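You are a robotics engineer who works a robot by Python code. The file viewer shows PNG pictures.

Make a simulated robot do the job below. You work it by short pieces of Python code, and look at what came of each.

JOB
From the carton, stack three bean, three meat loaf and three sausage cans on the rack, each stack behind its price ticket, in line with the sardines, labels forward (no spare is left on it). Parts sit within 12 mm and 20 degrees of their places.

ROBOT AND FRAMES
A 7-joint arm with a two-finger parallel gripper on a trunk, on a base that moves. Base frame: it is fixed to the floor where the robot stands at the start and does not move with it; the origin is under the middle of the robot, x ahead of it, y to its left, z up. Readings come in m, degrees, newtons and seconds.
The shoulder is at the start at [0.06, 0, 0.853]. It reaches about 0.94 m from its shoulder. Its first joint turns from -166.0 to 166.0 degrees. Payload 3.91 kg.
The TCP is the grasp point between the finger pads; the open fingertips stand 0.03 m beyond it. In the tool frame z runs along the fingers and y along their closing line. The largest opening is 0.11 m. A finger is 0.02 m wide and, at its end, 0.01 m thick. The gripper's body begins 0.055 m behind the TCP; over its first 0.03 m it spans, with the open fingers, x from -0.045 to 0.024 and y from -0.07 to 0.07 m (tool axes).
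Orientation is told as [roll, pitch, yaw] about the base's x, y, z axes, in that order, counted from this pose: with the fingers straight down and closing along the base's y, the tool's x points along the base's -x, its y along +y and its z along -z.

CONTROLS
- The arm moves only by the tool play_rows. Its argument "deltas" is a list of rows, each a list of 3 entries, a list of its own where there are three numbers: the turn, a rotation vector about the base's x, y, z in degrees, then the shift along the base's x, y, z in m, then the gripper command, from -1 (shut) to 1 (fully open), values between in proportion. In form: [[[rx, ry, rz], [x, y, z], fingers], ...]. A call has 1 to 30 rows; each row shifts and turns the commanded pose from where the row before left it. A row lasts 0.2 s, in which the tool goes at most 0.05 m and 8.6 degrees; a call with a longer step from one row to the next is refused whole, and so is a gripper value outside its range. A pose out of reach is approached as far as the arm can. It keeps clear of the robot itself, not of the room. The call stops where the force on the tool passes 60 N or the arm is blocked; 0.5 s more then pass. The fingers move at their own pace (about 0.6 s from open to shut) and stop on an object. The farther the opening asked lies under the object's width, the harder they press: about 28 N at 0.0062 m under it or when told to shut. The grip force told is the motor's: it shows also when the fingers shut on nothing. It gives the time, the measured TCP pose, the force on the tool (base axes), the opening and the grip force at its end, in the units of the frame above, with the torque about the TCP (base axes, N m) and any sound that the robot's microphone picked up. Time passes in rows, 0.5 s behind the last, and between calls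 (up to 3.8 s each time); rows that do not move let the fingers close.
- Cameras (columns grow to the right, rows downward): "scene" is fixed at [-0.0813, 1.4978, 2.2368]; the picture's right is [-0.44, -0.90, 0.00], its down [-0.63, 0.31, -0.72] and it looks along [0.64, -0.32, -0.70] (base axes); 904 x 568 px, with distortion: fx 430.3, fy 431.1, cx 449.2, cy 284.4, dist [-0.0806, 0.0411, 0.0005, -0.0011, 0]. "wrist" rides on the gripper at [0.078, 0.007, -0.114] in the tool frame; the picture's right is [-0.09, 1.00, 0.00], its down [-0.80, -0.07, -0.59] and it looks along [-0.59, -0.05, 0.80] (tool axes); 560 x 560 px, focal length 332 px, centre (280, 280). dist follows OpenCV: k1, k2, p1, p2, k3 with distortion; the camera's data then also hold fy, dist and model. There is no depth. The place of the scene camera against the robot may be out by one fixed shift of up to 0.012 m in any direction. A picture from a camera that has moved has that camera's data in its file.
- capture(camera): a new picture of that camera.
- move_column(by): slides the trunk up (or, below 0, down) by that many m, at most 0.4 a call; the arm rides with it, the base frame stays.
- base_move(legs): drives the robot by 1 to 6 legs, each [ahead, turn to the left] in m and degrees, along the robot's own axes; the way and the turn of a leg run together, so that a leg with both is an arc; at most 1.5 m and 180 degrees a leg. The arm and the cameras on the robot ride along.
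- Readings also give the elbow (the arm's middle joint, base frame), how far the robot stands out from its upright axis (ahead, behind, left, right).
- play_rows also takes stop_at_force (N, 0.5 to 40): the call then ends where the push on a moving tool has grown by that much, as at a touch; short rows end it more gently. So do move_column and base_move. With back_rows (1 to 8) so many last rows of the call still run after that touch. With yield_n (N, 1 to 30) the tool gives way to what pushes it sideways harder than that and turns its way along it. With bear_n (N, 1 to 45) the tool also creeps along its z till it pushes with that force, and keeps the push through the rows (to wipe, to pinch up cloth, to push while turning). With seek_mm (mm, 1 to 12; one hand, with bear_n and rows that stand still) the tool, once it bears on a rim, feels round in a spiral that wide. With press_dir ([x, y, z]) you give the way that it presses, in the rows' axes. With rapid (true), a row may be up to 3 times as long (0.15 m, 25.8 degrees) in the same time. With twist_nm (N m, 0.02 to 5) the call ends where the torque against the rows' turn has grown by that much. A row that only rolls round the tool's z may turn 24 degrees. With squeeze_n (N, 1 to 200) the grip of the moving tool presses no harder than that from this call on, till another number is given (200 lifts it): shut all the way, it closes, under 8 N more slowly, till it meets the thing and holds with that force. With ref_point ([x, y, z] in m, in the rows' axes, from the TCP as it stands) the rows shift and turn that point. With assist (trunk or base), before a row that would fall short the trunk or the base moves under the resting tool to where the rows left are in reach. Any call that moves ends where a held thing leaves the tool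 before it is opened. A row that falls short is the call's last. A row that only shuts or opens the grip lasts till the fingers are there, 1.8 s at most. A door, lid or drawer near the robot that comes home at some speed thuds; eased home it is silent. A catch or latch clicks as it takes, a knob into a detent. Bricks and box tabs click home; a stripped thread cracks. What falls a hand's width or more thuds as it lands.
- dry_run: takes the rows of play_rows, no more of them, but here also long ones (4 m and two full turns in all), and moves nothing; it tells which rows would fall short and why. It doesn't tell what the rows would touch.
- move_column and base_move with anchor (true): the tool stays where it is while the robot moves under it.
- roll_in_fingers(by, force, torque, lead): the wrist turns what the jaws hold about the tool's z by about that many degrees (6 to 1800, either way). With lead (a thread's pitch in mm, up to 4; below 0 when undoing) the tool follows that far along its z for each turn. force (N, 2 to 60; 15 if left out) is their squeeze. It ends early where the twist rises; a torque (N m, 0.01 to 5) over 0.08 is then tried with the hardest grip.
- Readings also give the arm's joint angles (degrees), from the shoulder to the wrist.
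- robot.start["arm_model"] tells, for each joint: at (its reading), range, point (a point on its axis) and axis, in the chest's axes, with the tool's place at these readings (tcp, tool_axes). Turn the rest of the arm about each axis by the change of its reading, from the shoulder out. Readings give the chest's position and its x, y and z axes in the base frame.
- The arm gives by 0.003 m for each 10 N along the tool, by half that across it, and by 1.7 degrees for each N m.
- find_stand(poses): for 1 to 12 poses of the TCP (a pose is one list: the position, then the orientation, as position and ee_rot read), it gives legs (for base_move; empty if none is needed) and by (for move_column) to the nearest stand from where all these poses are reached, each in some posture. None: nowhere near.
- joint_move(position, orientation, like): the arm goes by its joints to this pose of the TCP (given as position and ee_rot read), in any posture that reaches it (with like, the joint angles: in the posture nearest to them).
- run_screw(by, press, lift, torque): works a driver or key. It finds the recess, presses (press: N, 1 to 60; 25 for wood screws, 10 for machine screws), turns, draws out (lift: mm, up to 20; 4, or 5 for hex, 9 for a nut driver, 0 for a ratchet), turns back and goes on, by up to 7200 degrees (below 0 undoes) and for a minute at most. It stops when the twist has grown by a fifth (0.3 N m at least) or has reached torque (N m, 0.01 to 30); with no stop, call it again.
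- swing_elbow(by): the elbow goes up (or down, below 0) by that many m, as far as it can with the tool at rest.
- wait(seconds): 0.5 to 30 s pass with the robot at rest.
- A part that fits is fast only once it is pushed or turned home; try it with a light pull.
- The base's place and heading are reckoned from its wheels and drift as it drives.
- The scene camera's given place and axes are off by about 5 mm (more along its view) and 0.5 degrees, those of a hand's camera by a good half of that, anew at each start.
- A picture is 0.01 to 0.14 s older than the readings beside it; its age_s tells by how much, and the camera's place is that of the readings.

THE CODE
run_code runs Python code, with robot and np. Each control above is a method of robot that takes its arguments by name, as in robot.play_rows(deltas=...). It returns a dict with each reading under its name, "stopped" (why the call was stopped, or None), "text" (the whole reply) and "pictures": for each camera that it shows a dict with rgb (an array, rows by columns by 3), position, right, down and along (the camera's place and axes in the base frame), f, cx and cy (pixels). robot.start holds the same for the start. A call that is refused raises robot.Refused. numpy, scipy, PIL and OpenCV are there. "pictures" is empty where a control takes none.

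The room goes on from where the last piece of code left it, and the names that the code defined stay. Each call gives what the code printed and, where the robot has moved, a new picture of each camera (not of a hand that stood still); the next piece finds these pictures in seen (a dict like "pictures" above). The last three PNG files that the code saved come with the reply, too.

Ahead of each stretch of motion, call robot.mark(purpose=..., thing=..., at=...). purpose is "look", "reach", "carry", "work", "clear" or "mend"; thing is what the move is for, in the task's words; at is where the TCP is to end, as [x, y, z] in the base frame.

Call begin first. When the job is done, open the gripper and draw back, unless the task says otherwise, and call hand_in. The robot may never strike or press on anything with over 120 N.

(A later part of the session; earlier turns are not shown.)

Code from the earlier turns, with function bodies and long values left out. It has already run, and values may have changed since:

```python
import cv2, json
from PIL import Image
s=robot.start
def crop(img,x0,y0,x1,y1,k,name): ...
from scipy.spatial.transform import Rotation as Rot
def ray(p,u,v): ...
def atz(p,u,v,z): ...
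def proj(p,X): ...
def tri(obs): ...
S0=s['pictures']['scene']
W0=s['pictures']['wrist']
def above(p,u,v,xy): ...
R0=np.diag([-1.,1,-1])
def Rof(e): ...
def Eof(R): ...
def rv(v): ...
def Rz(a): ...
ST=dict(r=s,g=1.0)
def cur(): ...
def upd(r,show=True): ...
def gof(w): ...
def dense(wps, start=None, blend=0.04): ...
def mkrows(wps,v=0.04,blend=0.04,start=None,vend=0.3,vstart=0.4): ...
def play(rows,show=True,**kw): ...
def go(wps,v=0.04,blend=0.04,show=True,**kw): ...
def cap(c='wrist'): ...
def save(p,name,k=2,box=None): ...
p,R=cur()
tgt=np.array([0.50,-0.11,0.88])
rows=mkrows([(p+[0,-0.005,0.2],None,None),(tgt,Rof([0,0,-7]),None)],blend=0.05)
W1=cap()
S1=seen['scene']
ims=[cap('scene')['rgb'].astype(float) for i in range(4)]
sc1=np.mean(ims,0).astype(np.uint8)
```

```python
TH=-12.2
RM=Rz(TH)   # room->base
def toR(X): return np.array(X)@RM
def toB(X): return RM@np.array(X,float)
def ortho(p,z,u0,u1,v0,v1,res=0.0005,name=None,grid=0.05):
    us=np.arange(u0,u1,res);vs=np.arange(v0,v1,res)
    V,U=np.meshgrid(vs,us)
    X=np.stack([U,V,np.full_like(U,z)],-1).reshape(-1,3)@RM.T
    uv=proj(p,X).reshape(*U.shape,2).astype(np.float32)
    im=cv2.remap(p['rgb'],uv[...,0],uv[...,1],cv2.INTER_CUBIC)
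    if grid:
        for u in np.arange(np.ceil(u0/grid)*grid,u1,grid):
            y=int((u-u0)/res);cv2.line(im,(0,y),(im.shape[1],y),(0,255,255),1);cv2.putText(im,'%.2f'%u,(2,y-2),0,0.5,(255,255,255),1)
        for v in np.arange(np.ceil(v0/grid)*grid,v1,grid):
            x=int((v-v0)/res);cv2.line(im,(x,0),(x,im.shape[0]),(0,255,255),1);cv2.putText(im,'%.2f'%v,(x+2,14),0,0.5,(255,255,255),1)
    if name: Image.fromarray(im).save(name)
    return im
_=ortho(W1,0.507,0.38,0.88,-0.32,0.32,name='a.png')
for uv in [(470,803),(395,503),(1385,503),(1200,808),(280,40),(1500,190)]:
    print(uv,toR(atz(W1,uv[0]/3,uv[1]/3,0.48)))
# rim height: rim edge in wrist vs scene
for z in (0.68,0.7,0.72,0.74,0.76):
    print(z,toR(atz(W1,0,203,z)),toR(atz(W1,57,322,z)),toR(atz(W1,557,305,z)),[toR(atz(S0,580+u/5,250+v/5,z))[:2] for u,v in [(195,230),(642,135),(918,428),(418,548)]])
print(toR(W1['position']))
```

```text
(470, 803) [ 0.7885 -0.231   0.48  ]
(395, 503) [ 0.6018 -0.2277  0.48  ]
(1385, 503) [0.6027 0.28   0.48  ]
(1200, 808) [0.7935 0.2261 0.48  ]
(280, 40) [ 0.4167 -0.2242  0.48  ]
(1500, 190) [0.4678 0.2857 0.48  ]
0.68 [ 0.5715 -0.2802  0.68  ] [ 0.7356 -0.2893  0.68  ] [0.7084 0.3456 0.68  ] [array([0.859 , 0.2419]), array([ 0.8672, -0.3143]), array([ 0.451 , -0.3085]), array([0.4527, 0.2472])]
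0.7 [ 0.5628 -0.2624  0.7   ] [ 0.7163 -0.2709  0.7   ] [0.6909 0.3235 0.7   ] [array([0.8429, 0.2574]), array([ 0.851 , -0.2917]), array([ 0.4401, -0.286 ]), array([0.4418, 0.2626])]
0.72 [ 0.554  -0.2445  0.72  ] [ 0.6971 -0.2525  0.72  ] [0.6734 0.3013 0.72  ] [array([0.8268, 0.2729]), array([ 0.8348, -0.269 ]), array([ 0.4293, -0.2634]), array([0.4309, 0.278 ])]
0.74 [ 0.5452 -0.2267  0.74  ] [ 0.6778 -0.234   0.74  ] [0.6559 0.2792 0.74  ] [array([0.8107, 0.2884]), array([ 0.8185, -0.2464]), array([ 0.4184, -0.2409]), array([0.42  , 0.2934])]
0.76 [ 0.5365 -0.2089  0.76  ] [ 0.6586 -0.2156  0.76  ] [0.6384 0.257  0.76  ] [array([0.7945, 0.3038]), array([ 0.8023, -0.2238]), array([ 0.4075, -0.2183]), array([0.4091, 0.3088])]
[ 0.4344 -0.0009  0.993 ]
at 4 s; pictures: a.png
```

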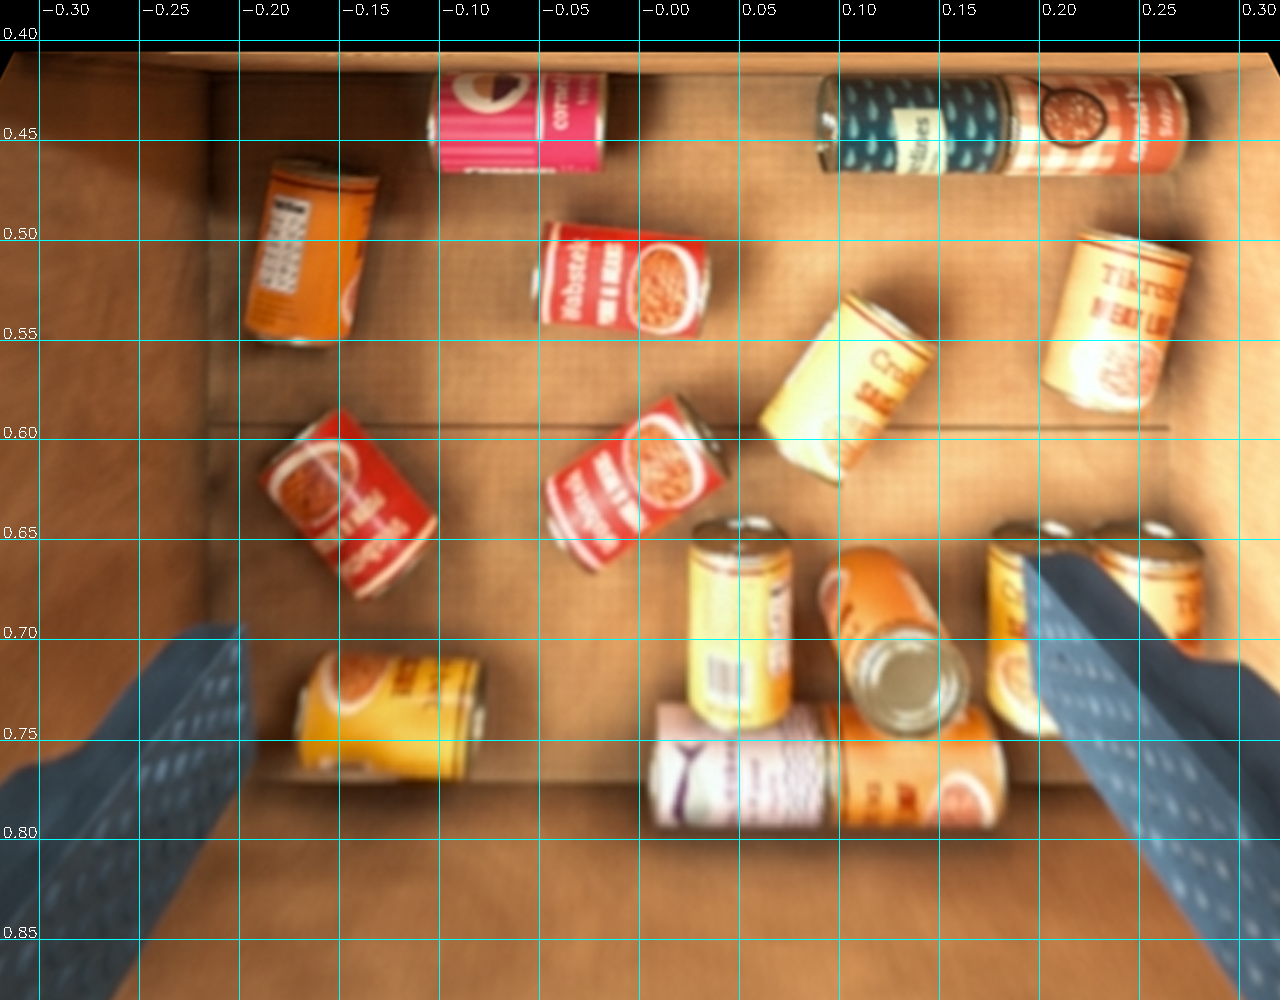

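```python
S1=dict(S1);S1['rgb']=sc1
def atu(p,u,v,U):
    o,d=ray(p,u,v);o=toR(o);d=toR(d);return o+d*(U-o[0])/d[0]
def orthoU(p,U,v0,v1,z0,z1,res=0.0005,name=None,grid=0.05):
    vs=np.arange(v1,v0,-res);zs=np.arange(z1,z0,-res)
    V,Z=np.meshgrid(vs,zs)
    X=np.stack([np.full_like(V,U),V,Z],-1).reshape(-1,3)@RM.T
    uv=proj(p,X).reshape(*V.shape,2).astype(np.float32)
    im=cv2.remap(p['rgb'],uv[...,0],uv[...,1],cv2.INTER_CUBIC)
    if grid:
        for z in np.arange(np.ceil(z0/grid)*grid,z1,grid):
            y=int((z1-z)/res);cv2.line(im,(0,y),(im.shape[1],y),(0,255,255),1);cv2.putText(im,'%.2f'%z,(2,y-2),0,0.5,(255,255,255),1)
        for v in np.arange(np.ceil(v0/grid)*grid,v1,grid):
            x=int((v1-v)/res);cv2.line(im,(x,0),(x,im.shape[0]),(0,255,255),1);cv2.putText(im,'%.2f'%v,(x+2,14),0,0.5,(255,255,255),1)
    if name: Image.fromarray(im).save(name)
    return im
_=orthoU(S1,1.589,0.3,0.9,0.95,1.4,name='a.png')
_=ortho(S1,1.04,1.5,1.95,0.3,0.9,name='b.png')
_=ortho(S1,0.0,-0.6,2.0,-0.9,1.9,res=0.002,name='c.png',grid=0.2)
```

```text
at 4 s; pictures: a.png, b.png, c.png
```

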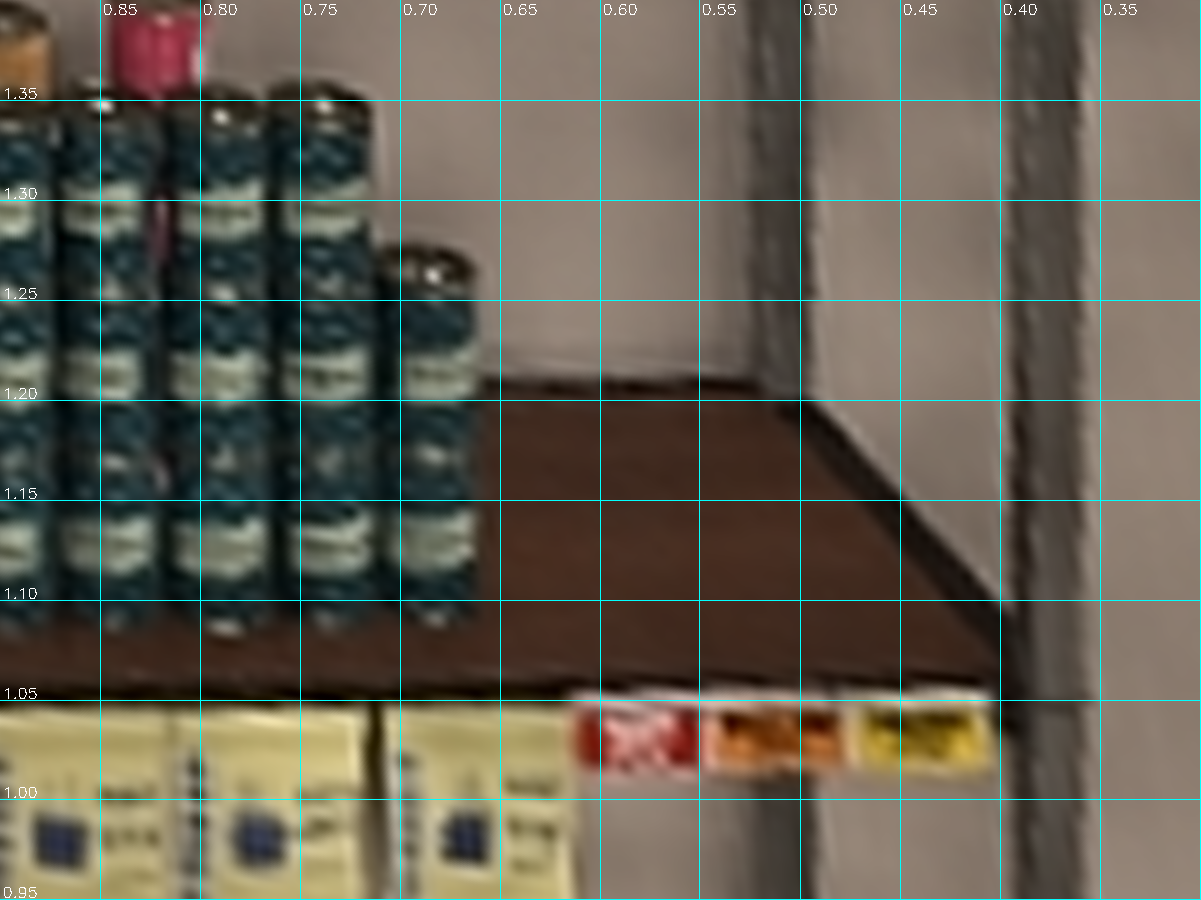

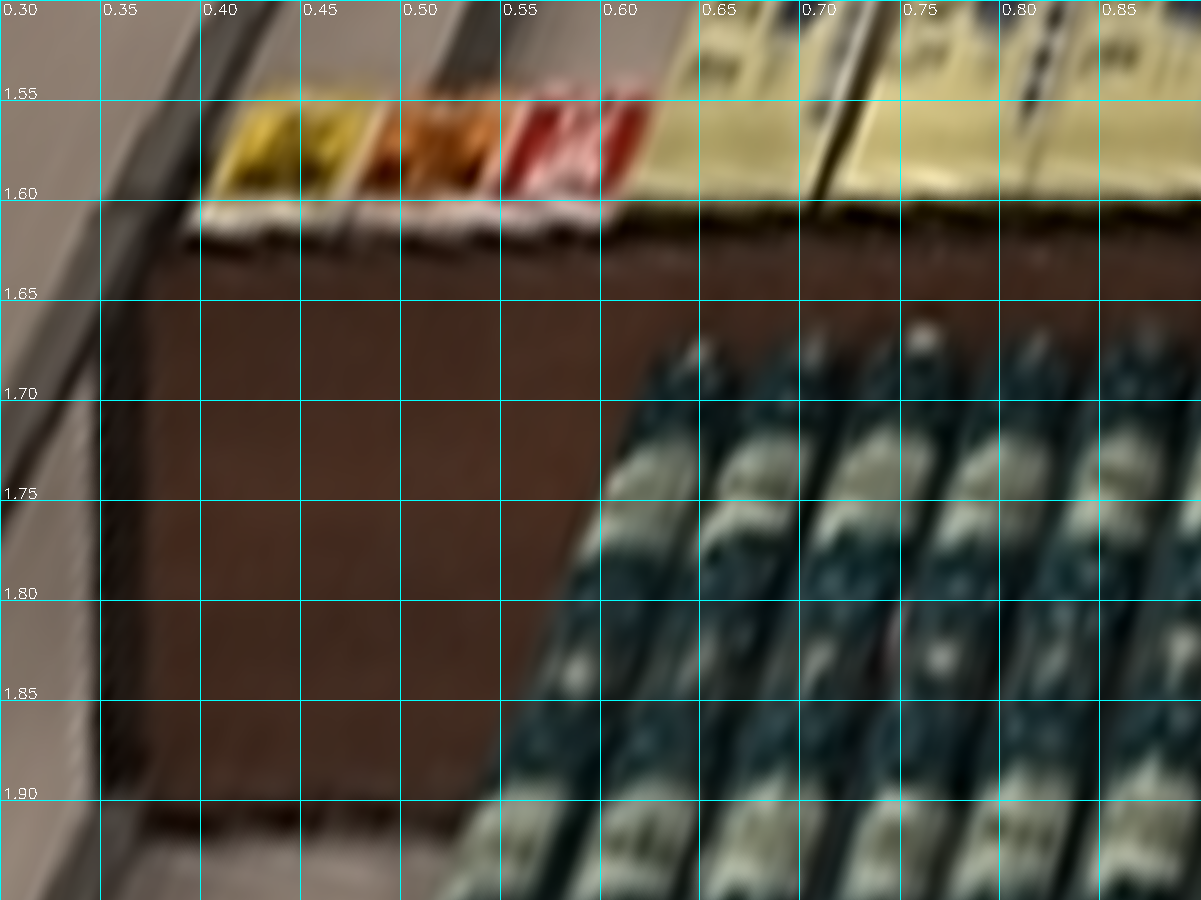

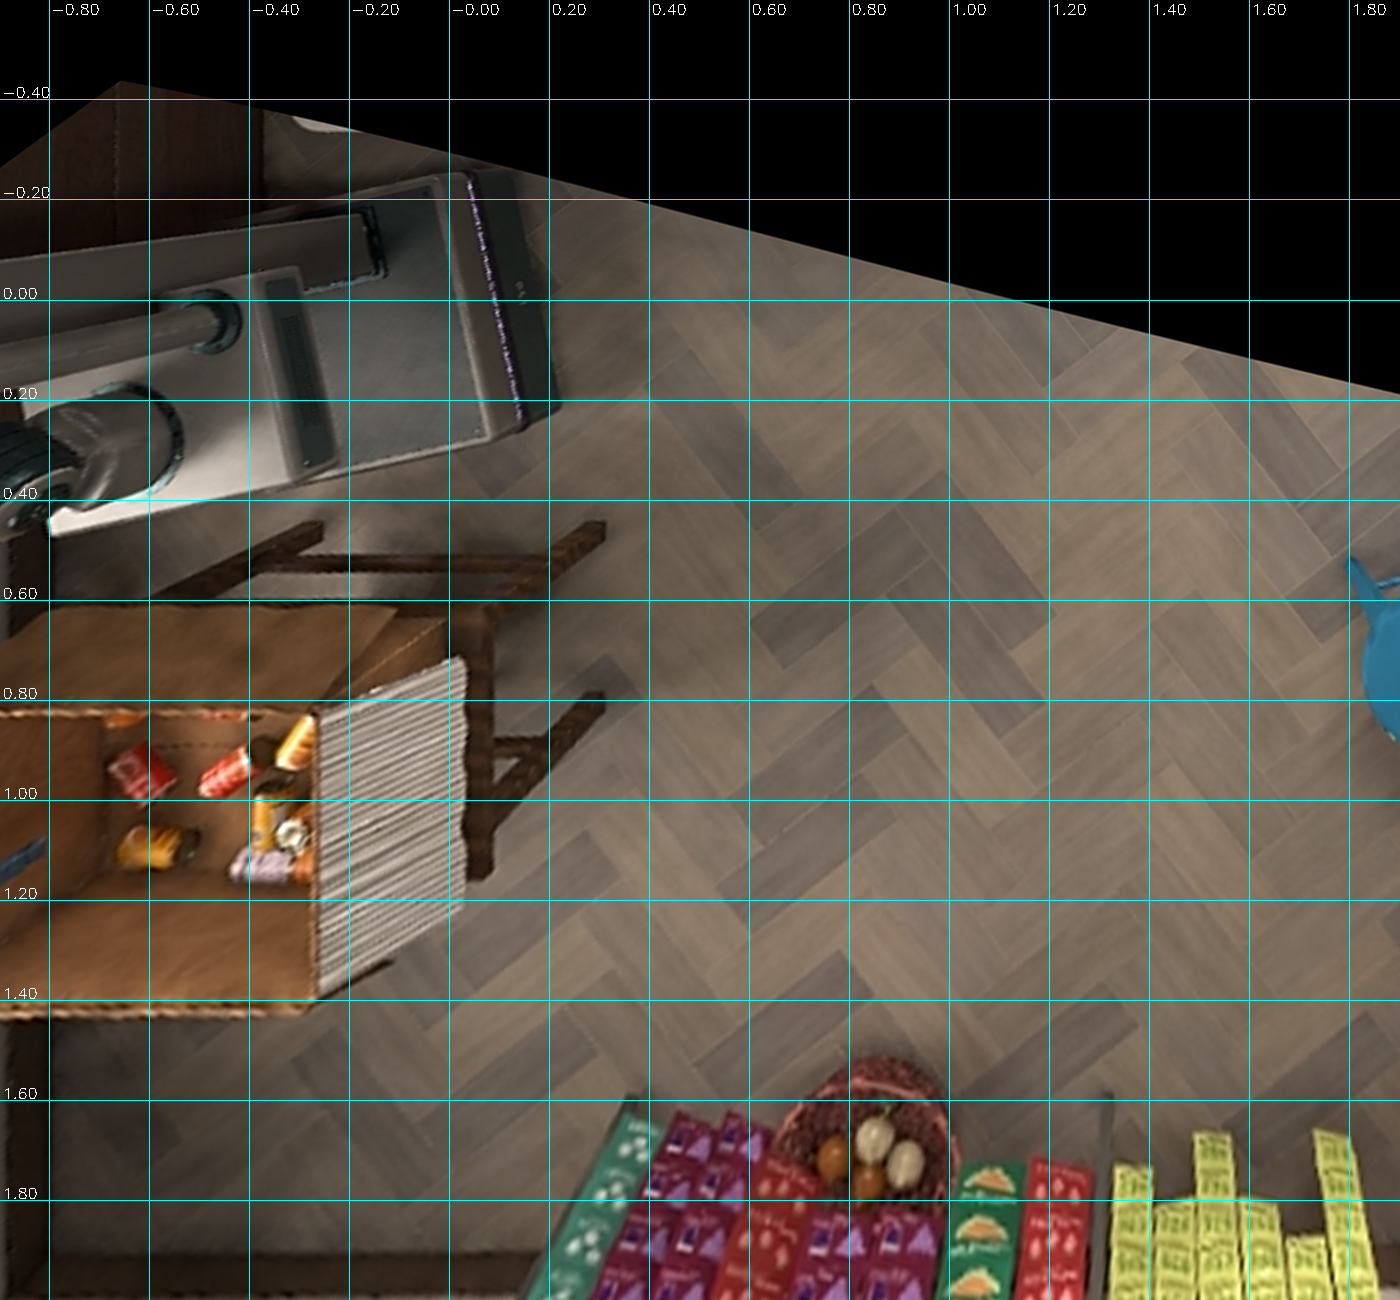

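```python
def camT(p,r):
    P=np.array(r['position']);R=Rof(r['ee_rot'])
    q=dict(p);q['position']=R.T@(p['position']-P)
    for k in('right','down','along'):q[k]=R.T@p[k]
    return q
CT=camT(W1,ST['r']);print({k:v for k,v in CT.items() if k!='rgb'})
print({k:v for k,v in camT(W0,s).items() if k!='rgb'})
def orthoT(p,X0,name,res=0.0002):
    ys=np.arange(-0.1,0.1,res);zs=np.arange(0.05,-0.1,-res)
    Y,Z=np.meshgrid(ys,zs)
    uv=proj(p,np.stack([np.full_like(Y,X0),Y,Z],-1).reshape(-1,3)).reshape(*Y.shape,2).astype(np.float32)
    im=cv2.remap(p['rgb'],uv[...,0],uv[...,1],cv2.INTER_CUBIC)
    for z in np.arange(-0.1,0.05,0.01):
        y=int((0.05-z)/res);cv2.line(im,(0,y),(im.shape[1],y),(0,255,255),1);cv2.putText(im,'%.2f'%z,(2,y-2),0,0.4,(255,255,255),1)
    for v in np.arange(-0.1,0.1,0.01):
        x=int((v+0.1)/res);cv2.line(im,(x,0),(x,im.shape[0]),(0,255,255),1);cv2.putText(im,'%.2f'%v,(x+2,14),0,0.35,(255,255,255),1)
    Image.fromarray(im).save(name)
orthoT(CT,0.01,'a.png');orthoT(CT,0.024,'b.png')
crop(sc1,690,250,790,330,10,'c.png')
```

```text
{'position': array([ 0.0793,  0.0067, -0.1141]), 'right': array([-0.0881,  0.9961, -0.0005]), 'down': array([-0.7997, -0.0711, -0.5962]), 'along': array([-0.5939, -0.0522,  0.8029]), 'f': 332.4, 'cx': 280.0, 'cy': 280.0, 'age_s': 0.033}
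{'position': array([ 0.0764,  0.0073, -0.1145]), 'right': array([-0.0869,  0.9962, -0.0019]), 'down': array([-0.8004, -0.071 , -0.5953]), 'along': array([-0.5931, -0.0502,  0.8035]), 'f': 332.4, 'cx': 280.0, 'cy': 280.0, 'age_s': 0.04}
at 4 s; pictures: a.png, b.png, c.png
```

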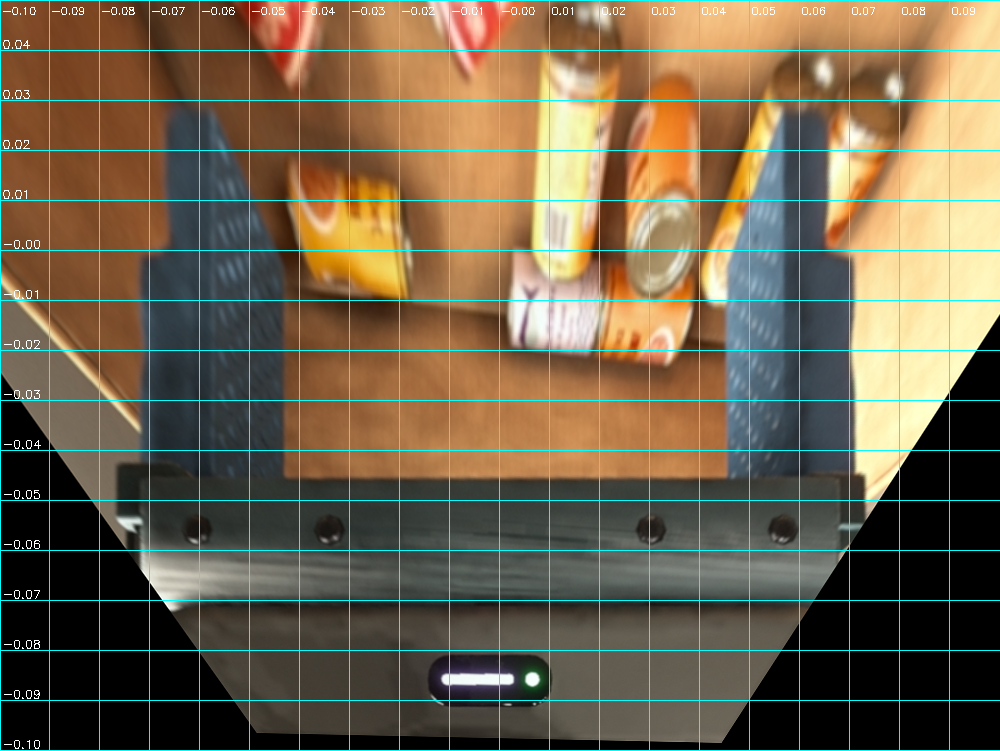

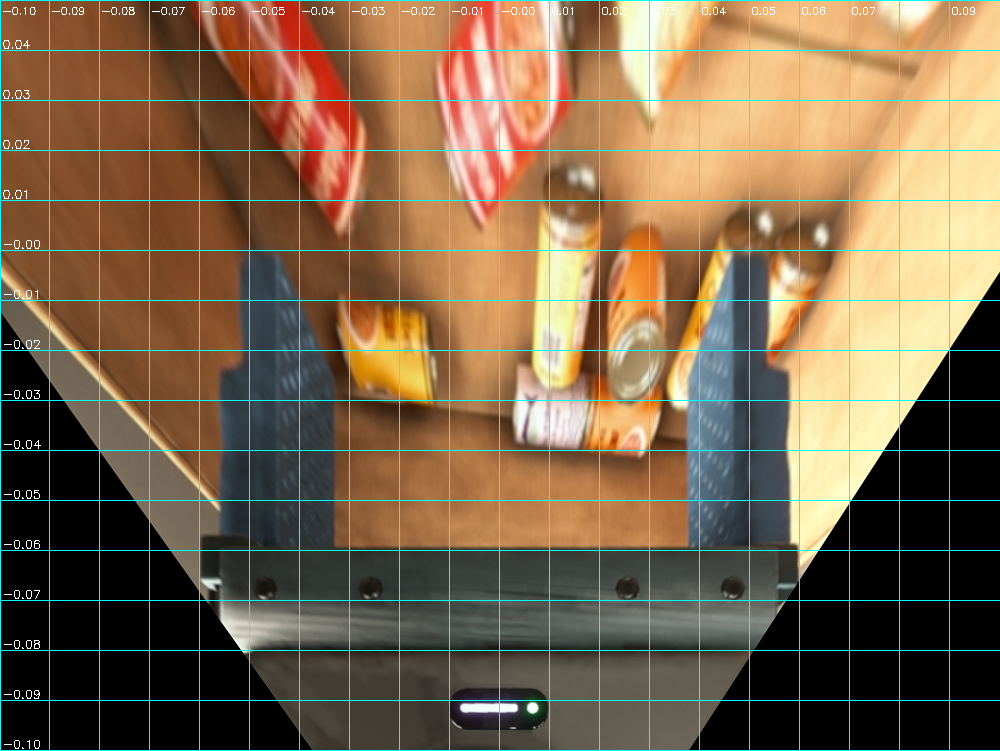

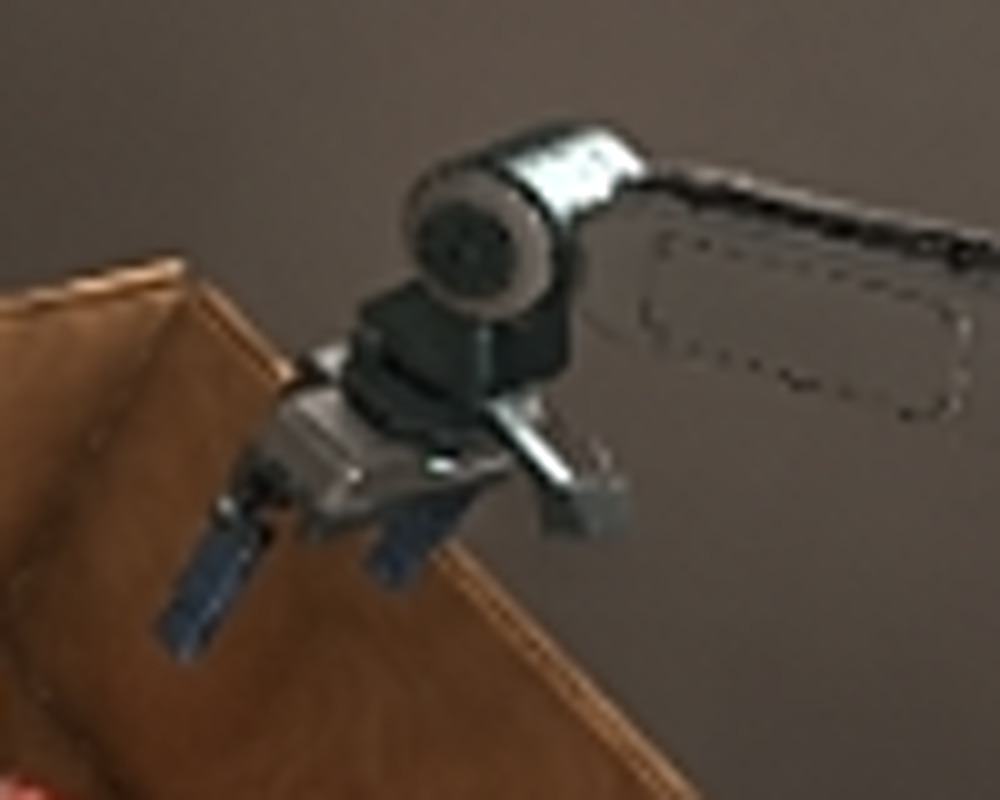

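```python
am=s['arm_model'];Q0=np.array(am['at']);LIM=np.array(am['range']);PT=np.array(am['point']);AX=np.array(am['axis']);AX/=np.linalg.norm(AX,axis=1)[:,None]
T0=np.array(am['tcp']);RT0=np.array(am['tool_axes']).T
def rod(a,t):
    K=np.array([[0,-a[2],a[1]],[a[2],0,-a[0]],[-a[1],a[0],0]]);return np.eye(3)+np.sin(t)*K+(1-np.cos(t))*K@K
def fk(q):
    R=np.eye(3);t=np.zeros(3);pts=[];axs=[]
    for i in range(7):
        pts.append(R@PT[i]+t);axs.append(R@AX[i])
        Ri=rod(AX[i],np.radians(q[i]-Q0[i]));t=t+R@(PT[i]-Ri@PT[i]);R=R@Ri
    return R@T0+t,R@RT0,np.array(pts),np.array(axs)
p_,R_,_,_=fk(ST['r']['joint angles']);print(p_+ST['r']['chest position'],Eof(R_))
MID=LIM.mean(1);HALF=(LIM[:,1]-LIM[:,0])/2
def ik(p,R,q,it=60,null=0.0):
    q=np.array(q,float)
    for k in range(it):
        pp,RR,pts,axs=fk(q)
        e=np.r_[p-pp,0.3*Rot.from_matrix(R@RR.T).as_rotvec()]
        J=np.vstack([np.cross(axs,pp-pts).T,0.3*axs.T])
        Ji=J.T@np.linalg.inv(J@J.T+1e-4*np.eye(6))
        dq=Ji@e
        if null and k<it-10:
            x=(q-MID)/HALF;dq+=(np.eye(7)-np.linalg.pinv(J)@J)@(-null*x**3)
        m=np.abs(dq).max()
        if m>0.3:dq*=0.3/m
        q=np.clip(q+np.degrees(dq),LIM[:,0],LIM[:,1])
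        if np.linalg.norm(e)<2e-4 and (not null or k>=it-10):break
    return q,np.linalg.norm(e)
def toolR(z,x):
    z=np.array(z,float);z/=np.linalg.norm(z);x=np.array(x,float);x-=z*(x@z);x/=np.linalg.norm(x);return np.stack([x,np.cross(z,x),z],1)
def d2(a): return np.array([np.cos(np.radians(a)),np.sin(np.radians(a)),0])
UP=np.array([0,0,1.])
# can frame: a = axis to top, n = direction from can to hand (perp. to a); camera on the can's bottom side
def graspR(a,n,al): 
    al=np.radians(al);return toolR(-(n*np.cos(al)+a*np.sin(al)),-a)
def lying(c,top,tau,al,t=0.015,h=0.01):
    a=d2(top);right=np.cross(a,UP)   # reader's right seen from above
    n=UP*np.cos(np.radians(tau))+right*np.sin(np.radians(tau));R=graspR(a,n,al)
    return np.array(c)+a*h-R[:,2]*(0.03-t),R
def standing(c,phi,al,t=0.015,h=0.01):
    R=graspR(UP,-d2(phi),al);return np.array(c)+UP*h-R[:,2]*(0.03-t),R
zc=0.487
picks=dict(M1=lying([.51,-.17,zc],173,20,5),M2=lying([.545,.248,zc],167,-15,10),S1=lying([.58,.108,zc],145,15,15),B1=lying([.522,-.008,zc],-95,0,10),B2=lying([.64,-.152,zc],36,0,10),B3=lying([.63,0,zc],-54,0,10),S2=lying([.752,-.13,zc],88,-15,15),S4=(np.array([.707,.21,.5]),toolR(-UP,[0,-1,0])),M3=standing([.69,.12,.5],80,55))
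zs=1.052+0.042
places=dict(st1=standing([1.64,.545,zs],45,10),st2=standing([1.64,.545,zs],-40,10),y1=standing([1.678,.438,zs],-20,15),y3=standing([1.678,.438,zs+.166],-20,15),o1=standing([1.678,.51,zs],-25,5),o3=standing([1.678,.51,zs+.166],-30,55),r1=standing([1.678,.581,zs],0,10),r3=standing([1.678,.581,zs+.166],0,10))
def solve(pose,stand,q0=None):
    u,v,hd,z=stand;Rb=Rz(hd);p=Rb.T@(pose[0]-[u,v,z]);R=Rb.T@pose[1]
    w=p-R[:,2]*0.205-[.06,0,0]
    if q0 is None:q0=[-np.degrees(np.arctan2(w[1],w[0])),45,0,80,0,20,0]
    q,e=ik(p,R,q0,null=0.05);return q.round(0),round(e,3),round(np.linalg.norm(w),3)
for n,P in picks.items():print(n,*solve(P,(1.14,.09,90,.86)))
for zz in (0.95,1.1):
  for n,P in places.items():print(zz,n,*solve(P,(1.14,.09,90,zz)))
print('table corner',[toR(atz(W0,346,44,z)) for z in(.44,.46)], 'carton flap',[toR(atz(W0,380,103,z)) for z in(.5,.55)])
o,d=ray(S0,850,373);o=toR(o);d=toR(d);print('counter',o+d*(-0.38-o[1])/d[1])
```

```text
[ 0.5016 -0.1099  0.8802] [ 0.1096 -0.3579 -7.2674]
M1 [-106.   85.   12.   39.   10.   53.   17.] 0.0 0.713
M2 [-89.  77.  -8.  57.  -6.  59.  14.] 0.0 0.677
S1 [-79.  68.  11.  80.  16.  39.  14.] 0.0 0.608
B1 [-101.   76.   15.   59.  -30.   53.  -50.] 0.0 0.674
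B2 [-138.   65.  -24.   93.   60.   25.  128.] 0.0 0.558
B3 [-101.   62.   14.   97.  -52.   28.  -61.] 0.0 0.541
S2 [-116.   60.   -0.  102.   43.   31.   80.] 0.0 0.517
S4 [-89.  56.  -8. 114.  32.  12.  53.] 0.0 0.464
M3 [-142.   75.  -46.  101.   27.   40.  102.] 0.0 0.525
0.95 st1 [ 76.  13.  24. 113. -16. -25.   8.] 0.0 0.464
0.95 st2 [ -0.  66. -84.  64. -11.  68.  81.] 0.0 0.659
0.95 y1 [ -9.  58. -93.  98.   2.  24.  60.] 0.0 0.538
0.95 y3 [ -5.  37. -84.  76. -21.  44.  61.] 0.0 0.622
0.95 o1 [ -6.  71. -95.  84.  -1.  36.  72.] 0.0 0.592
0.95 o3 [ 37.  44. -52.  19.   9. 104.  50.] 0.055 0.783
0.95 r1 [ -9.  61. -88.  90.  11.  13.  51.] 0.0 0.571
0.95 r3 [ -3.  42. -78.  69. -14.  32.  56.] 0.0 0.646
1.1 st1 [ 67.  28.  14. 121. -11. -48.  -1.] 0.0 0.425
1.1 st2 [ -3.  80. -83.  73.  -2.  60.  89.] 0.0 0.632
1.1 y1 [ -8.  76. -87. 106.  23.  15.  56.] 0.0 0.498
1.1 y3 [ -9.  56. -93.  96.  -1.  26.  60.] 0.0 0.544
1.1 o1 [ -6.  89. -92.  91.  13.  31.  77.] 0.0 0.566
1.1 o3 [ 26.  42. -46.  48.  -1.  81.  61.] 0.0 0.697
1.1 r1 [-10.  78. -85.  97.  35.   5.  44.] 0.0 0.539
1.1 r3 [ -9.  59. -88.  88.   8.  15.  52.] 0.0 0.577
table corner [array([ 0.3906, -0.2994,  0.44  ]), array([ 0.3906, -0.3027,  0.46  ])] carton flap [array([ 0.4213, -0.2766,  0.5   ]), array([ 0.4156, -0.2909,  0.55  ])]
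counter [ 0.1354 -0.38    0.7965]
at 4 s; pictures: none, as the robot has not moved
```

```python
from scipy.optimize import least_squares
from scipy.ndimage import map_coordinates, gaussian_filter
def camR(p,M=None,t=None):
    # camera expressed in room frame
    q=dict(p)
    for k in('position','right','down','along'):q[k]=toR(p[k])
    return q
def basis(a):
    a=np.array(a,float);e1=UP-a*(a@UP) if abs(a[2])<0.8 else np.array([-1.,0,0])+a*a[0]
    e1/=np.linalg.norm(e1);return e1,np.cross(a,e1)   # e1 = up (lying) or front (standing); e2 = reader's right
def contour(p,c,a,r,L,n=14):
    e1,e2=basis(a);o=p['position']-c;ox,oy=o@e1,o@e2;D=np.hypot(ox,oy);t0=np.arctan2(oy,ox);dt=np.arccos(r/D)
    ring=lambda t:r*(np.cos(t)[:,None]*e1+np.sin(t)[:,None]*e2)
    P=[];T=[]
    for sg in(-1,1):
        h=np.linspace(-.42,.42,n)*L;P.append(c+ring(np.array([t0+sg*dt]))+h[:,None]*a);T.append(np.tile(a,(n,1)))
    for sg in(-1,1):
        vis=(o@a-sg*L/2)*sg>0
        t=np.linspace(t0+dt+.15,t0+2*np.pi-dt-.15,n) if vis else np.linspace(t0-dt+.15,t0+dt-.15,n)
        P.append(c+sg*L/2*a+ring(t));T.append(ring(t+np.pi/2)/r)
    return np.vstack(P),np.vstack(T)
def cedges(p,c,a,r,L,w=4,n=14):
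    P,T=contour(p,c,a,r,L,n);uv=proj(p,P);t=proj(p,P+1e-4*T)-uv;t/=np.linalg.norm(t,axis=1)[:,None];N=np.stack([t[:,1],-t[:,0]],1)
    N*=np.sign(((uv-proj(p,c))*N).sum(1))[:,None]
    if 'sm' not in p: p['sm']=gaussian_filter(np.sqrt(p['rgb'].astype(float)),(0.6,0.6,0))
    ss=np.arange(-w-.5,w+.51,.25);S=uv[:,None]+N[:,None]*ss[None,:,None]
    I=np.stack([map_coordinates(p['sm'][...,k],[S[...,1]-.5,S[...,0]-.5],order=1,mode='nearest') for k in range(3)],-1)
    g=np.linalg.norm(I[:,4:]-I[:,:-4],axis=2)*np.exp(-(ss[2:-2]/w)**2/2);j=g.argmax(1)
    ok=(uv>2).all(1)&(uv<558).all(1)
    if 'mask' in p: ok&=p['mask'][np.clip(uv[:,1],0,559).astype(int),np.clip(uv[:,0],0,559).astype(int)]
    return uv+N*ss[2:-2][j][:,None],N,np.minimum(g.max(1),1.0)*ok
def fitcyl(ps,model,x0,ws=(5,3,2,1.5),prior=None):
    x=np.array(x0,float)
    for w in ws:
        E=[cedges(p,*model(x),w=w) for p in ps]
        def res(y):
            o=[((proj(p,contour(p,*model(y))[0])-e[0])*e[1]).sum(1)*e[2] for p,e in zip(ps,E)]
            if prior is not None:o.append((y-x0)/prior)
            return np.concatenate(o)
        sol=least_squares(res,x,loss='soft_l1',f_scale=0.4,x_scale='jac');x=sol.x
    return x,np.median(np.abs(sol.fun))
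def overlay(p,cyls,name,k=3,box=(0,0,560,360),extra=None):
    im=cv2.resize(p['rgb'][box[1]:box[3],box[0]:box[2]],None,fx=k,fy=k,interpolation=cv2.INTER_CUBIC)
    for cy in cyls:
        for u,v in (proj(p,contour(p,*cy,n=20)[0])-box[:2])*k: cv2.circle(im,(int(u),int(v)),1,(0,255,255),-1)
    if extra is not None:
        for u,v in (proj(p,extra)-box[:2])*k: cv2.circle(im,(int(u),int(v)),2,(0,255,0),-1)
    Image.fromarray(im).save(name)
def unwrap(p,c,a,r,L,span=120,e=None,lab='',t0=0):
    e1,e2=basis(a) if e is None else e
    t=np.radians(t0+np.arange(-span,span,.5));h=np.linspace(L/2+.004,-L/2-.004,300)
    Nn=np.cos(t)[:,None]*e1+np.sin(t)[:,None]*e2
    X=c+r*Nn[None]+h[:,None,None]*a
    uv=(proj(p,X.reshape(-1,3))-.5).reshape(len(h),len(t),2).astype(np.float32)
    im=cv2.remap(p['rgb'],uv[...,0],uv[...,1],cv2.INTER_CUBIC)
    im[((p['position']-X)*Nn[None]).sum(-1)<0]=0
    im=np.vstack([np.zeros((22,im.shape[1],3),np.uint8),im])
    for d in range(-360,361,10):
        x=int((d-t0+span)*2)
        if 0<=x<im.shape[1]:
            cv2.line(im,(x,14),(x,28 if d%30 else 40),(0,255,255),1)
            if d%30==0:cv2.putText(im,str(d),(x-12,11),0,0.4,(255,255,255),1)
    cv2.putText(im,lab,(3,310),0,0.7,(0,255,0),2)
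    return im
def sheet(ims,name,cols=3):
    ims=list(ims)
    while len(ims)%cols:ims.append(np.zeros_like(ims[0]))
    Image.fromarray(np.vstack([np.hstack(ims[i:i+cols]) for i in range(0,len(ims),cols)])).save(name)
ZF=0.46
def lmodel(x): return np.array([x[0],x[1],ZF+x[3]]),d2(x[2]),x[3],x[4]
w1=camR(W1)
init=dict(M1=[.51,-.17,173],M2=[.545,.248,167],S1=[.58,.108,145],B1=[.522,-.008,-95],B2=[.64,-.152,36],B3=[.63,0,-54],S2=[.752,-.13,88],S3=[.705,.052,180])
CAN={}
for n,x in init.items():
    CAN[n],e=fitcyl([w1],lmodel,x+[.0265,.083]);print(n,CAN[n],round(e,2))
overlay(w1,[lmodel(x) for x in CAN.values()],'a.png')
sheet([unwrap(w1,*lmodel(x),lab=n) for n,x in CAN.items()],'b.png')
```

```text
M1 [  0.5102  -0.1701 169.4406   0.0248   0.0834] 0.22
M2 [  0.5436   0.2486 165.2088   0.0258   0.084 ] 0.06
S1 [  0.5781   0.1071 145.6517   0.024    0.0847] 0.21
B1 [  0.5233  -0.0095 -98.3743   0.0247   0.0767] 0.22
B2 [ 0.6406 -0.1506 41.7111  0.0256  0.0761] 0.18
B3 [  0.6302  -0.0021 -55.2993   0.023    0.0788] 0.41
S2 [ 0.7531 -0.1297 91.3446  0.0268  0.0777] 0.26
S3 [  0.6999   0.0528 179.51     0.0263   0.0822] 0.24
at 4 s; pictures: a.png, b.png
```

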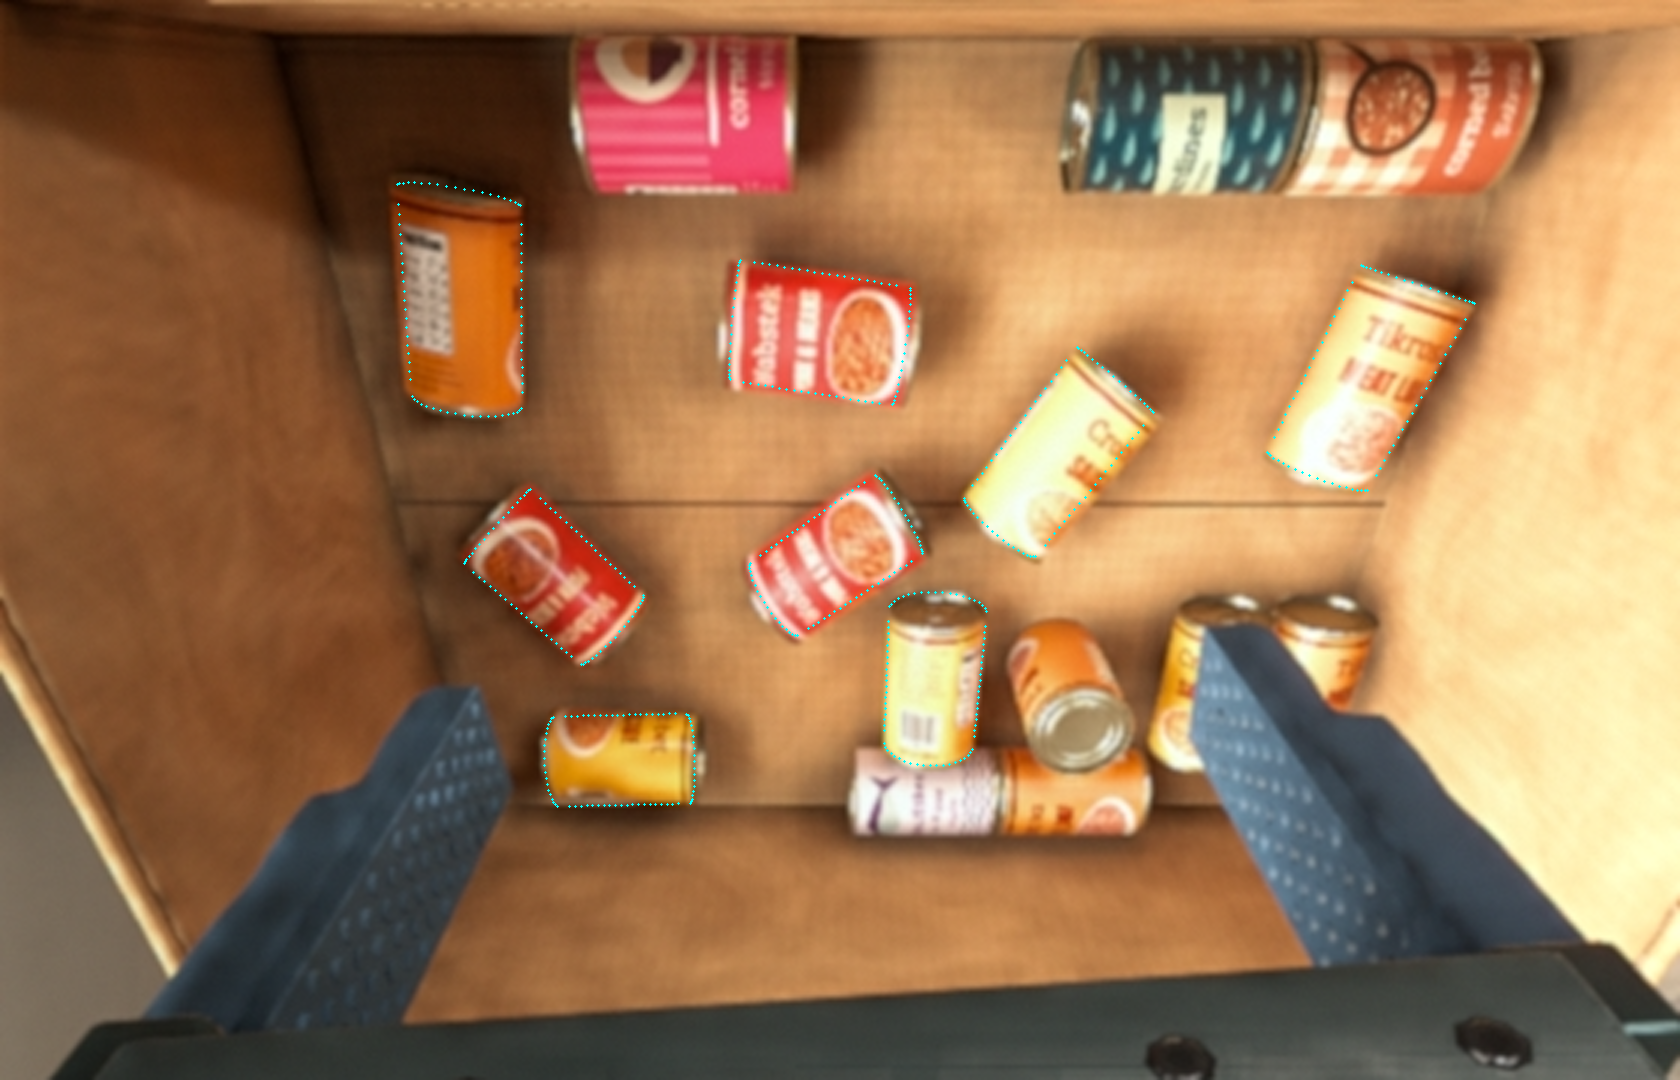

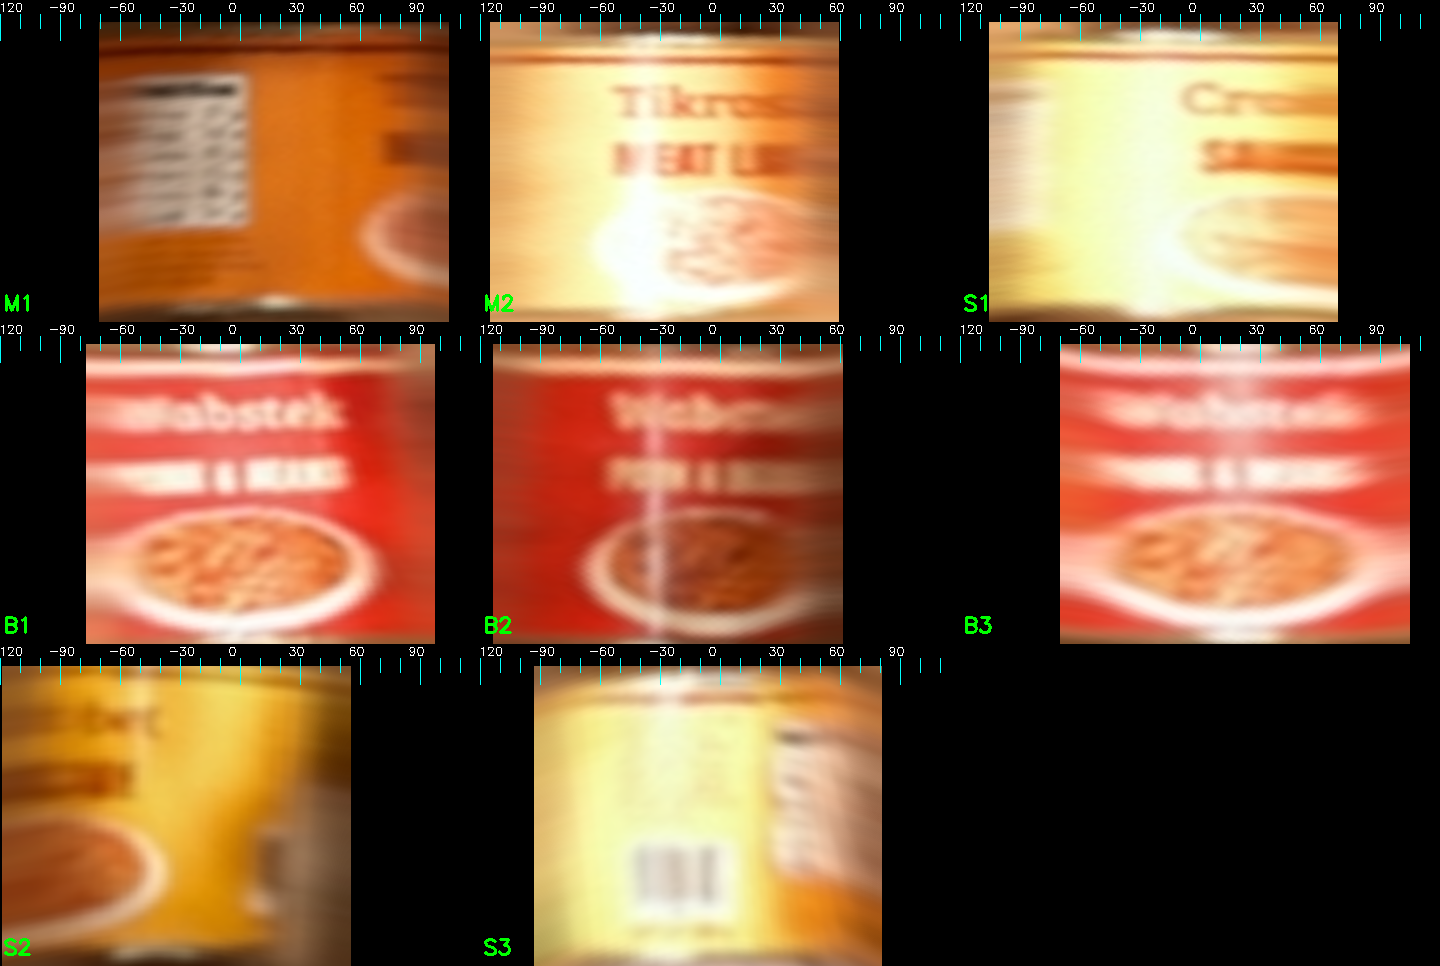

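```python
def boxpts(x,y,z,d=0.005):
    g=[np.linspace(a,b,max(2,int(np.ceil((b-a)/d))+1)) for a,b in(x,y,z)]
    G=np.stack(np.meshgrid(*g,indexing='ij'),-1);m=np.zeros(G.shape[:3],bool);m[[0,-1]]=1;m[:,[0,-1]]=1;m[:,:,[0,-1]]=1
    return G[m]
def cylpts(r,z0,z1,d=0.01):
    t=np.linspace(0,2*np.pi,28,endpoint=False);return np.array([[r*np.cos(a),r*np.sin(a),z] for a in t for z in np.arange(z0,z1+1e-6,d)])
BODY=np.vstack([boxpts((-.045,.024),(-.058,.058),(-.072,-.055),.008),boxpts((-.045,.03),(-.063,.063),(-.12,-.072),.008)])
CAMP=np.vstack([boxpts((.055,.102),(-.017,.031),(-.145,-.1),.012),boxpts((.02,.08),(-.015,.02),(-.15,-.125),.012)])
WR=np.vstack([cylpts(.042,-.17,-.12),cylpts(.05,-.24,-.17)])
from functools import lru_cache
@lru_cache(None)
def fing(w):
    h=w/2;f=np.vstack([boxpts((-.01,.01),(h,h+.01),(0,.03),.003),boxpts((-.01,.01),(h,h+.0145),(-.055,0),.004)])
    return np.vstack([f,f*[1,-1,1]])
def sdbox(P,b):
    b=np.array(b);c=b.mean(1);h=(b[:,1]-b[:,0])/2;q=np.abs(P-c)-h;return np.linalg.norm(np.maximum(q,0),axis=1)+np.minimum(q.max(1),0)
def sdcyl(P,c,a,r,L):
    d=P-c;h=d@a;q=np.stack([np.linalg.norm(d-np.outer(h,a),axis=1)-r,np.abs(h)-L/2],1);return np.linalg.norm(np.maximum(q,0),axis=1)+np.minimum(q.max(1),0)
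def carton(u0,u1,v0,v1,zf,zr): return dict(near=[(u0-.01,u0),(v0,v1),(zf,zr)],far=[(u1,u1+.04),(v0,v1),(zf,zr)],right=[(u0,u1),(v0-.01,v0),(zf,zr)],left=[(u0,u1),(v1,v1+.04),(zf,zr)],floor=[(u0,u1),(v0,v1),(zf-.1,zf)])
BOX=carton(.408,.802,-.237,.291,ZF,.74)
rr,LL=.0262,.084
CYL={n:(np.array([x[0],x[1],ZF+rr]),d2(x[2]),rr,LL) for n,x in CAN.items()}
for n,(u,v,a) in dict(pink=(.44,-.063,90),sard=(.44,.142,90),corned=(.44,.235,90),lilac=(.776,.052,90),M4=(.776,.142,-90),S4=(.706,.209,180),M5=(.706,.264,180)).items():CYL[n]=(np.array([u,v,ZF+rr]),d2(a),rr,.087)
CYL['M3']=(np.array([.69,.12,ZF+.042]),UP,rr,LL)
HELD=[None]
def heldpts():
    if HELD[0] is None:return None
    c,a,r,L=HELD[0];e=np.array([0,1.,0]);f=np.cross(a,e);P=cylpts(r,-L/2,L/2,L/6);return c+P[:,:1]*e+P[:,1:2]*f+P[:,2:]*a
def clear(p,R,w,skip=(),arm=None,out=None):
    out={} if out is None else out
    parts=dict(fing=fing(round(w,3)),body=BODY,cam=CAMP,wrist=WR)
    if HELD[0] is not None:parts['can']=heldpts()
    items=[(k,P@R.T+p,0) for k,P in parts.items()]
    if arm is not None: items+=[('fore',np.linspace(arm[3],arm[5],20),.045),('upper',np.linspace(arm[1],arm[3],20),.06)]
    for k,P,rad in items:
        c0=P.mean(0);rb=np.linalg.norm(P-c0,axis=1).max()+rad+.06
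        for n,b in BOX.items():
            if n not in skip and sdbox(c0[None],b)[0]<rb: out[k,n]=min(out.get((k,n),9),sdbox(P,b).min()-rad)
        for n,cy in CYL.items():
            if n not in skip and sdcyl(c0[None],*cy)[0]<rb: out[k,n]=min(out.get((k,n),9),sdcyl(P,*cy).min()-rad)
    return out
def show(out,th=.025): print('  clear mm:',[(k[0]+'-'+k[1],round(v*1000,1)) for k,v in sorted(out.items(),key=lambda kv:kv[1]) if v<th])
def check(rows,skip=(),th=.025,w=None):
    p,R=cur();r=ST['r'];q=np.array(r['joint angles']);C=np.array(r['chest position']);A=np.array(r['chest axes']).T;out={};qs=[];em=0
    for rot,d,g in rows:
        for i in range(2):
            p=p+np.array(d)/2;R=rv(np.array(rot)/2)@R
            q,e=ik(A.T@(p-C),A.T@R,q,it=14,null=0.02);em=max(em,e);qs.append(q)
            clear(toR(p),RM.T@R,(g+1)*.055 if w is None else w,skip,toR(fk(q)[2]@A.T+C),out)
    show(out,th);qs=np.array(qs);print('  rows',len(rows),'q end',qs[-1].round(0),'min',qs.min(0).round(0),'max',qs.max(0).round(0),'err',round(em,4))
CAM0=dict(position=np.array([.078,.007,-.114]))
def W(p,R=None,w=None): return (toB(p),None if R is None else RM@R,None if w is None else gof(w))
pg,Rg=lying(CYL['S2'][0],91,-15,15,t=.014,h=.008)
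show(clear(pg,Rg,.064,('S2',)))
pre=pg-Rg[:,2]*.11
rows=mkrows([W(pg-Rg[:,2]*.26+[-.03,.01,0],Rg,.075),W(pre,Rg,.066)],blend=.07);check(rows)
print(robot.dry_run(deltas=rows)['text'])
```

```text
clear mm: [('fing-floor', np.float64(-0.2)), ('fing-far', np.float64(4.5)), ('body-far', np.float64(8.4)), ('fing-B2', np.float64(19.6))]
  clear mm: []
  rows 18 q end [ 33.  62.  27.  78. -61.  41. -52.] min [ 33.  18.  27.  78. -61.  41. -52.] max [ 46.  62.  40. 103. -13.  63.   3.] err 0.0
every row is in reach
at 4 s; pictures: scene, wrist
```

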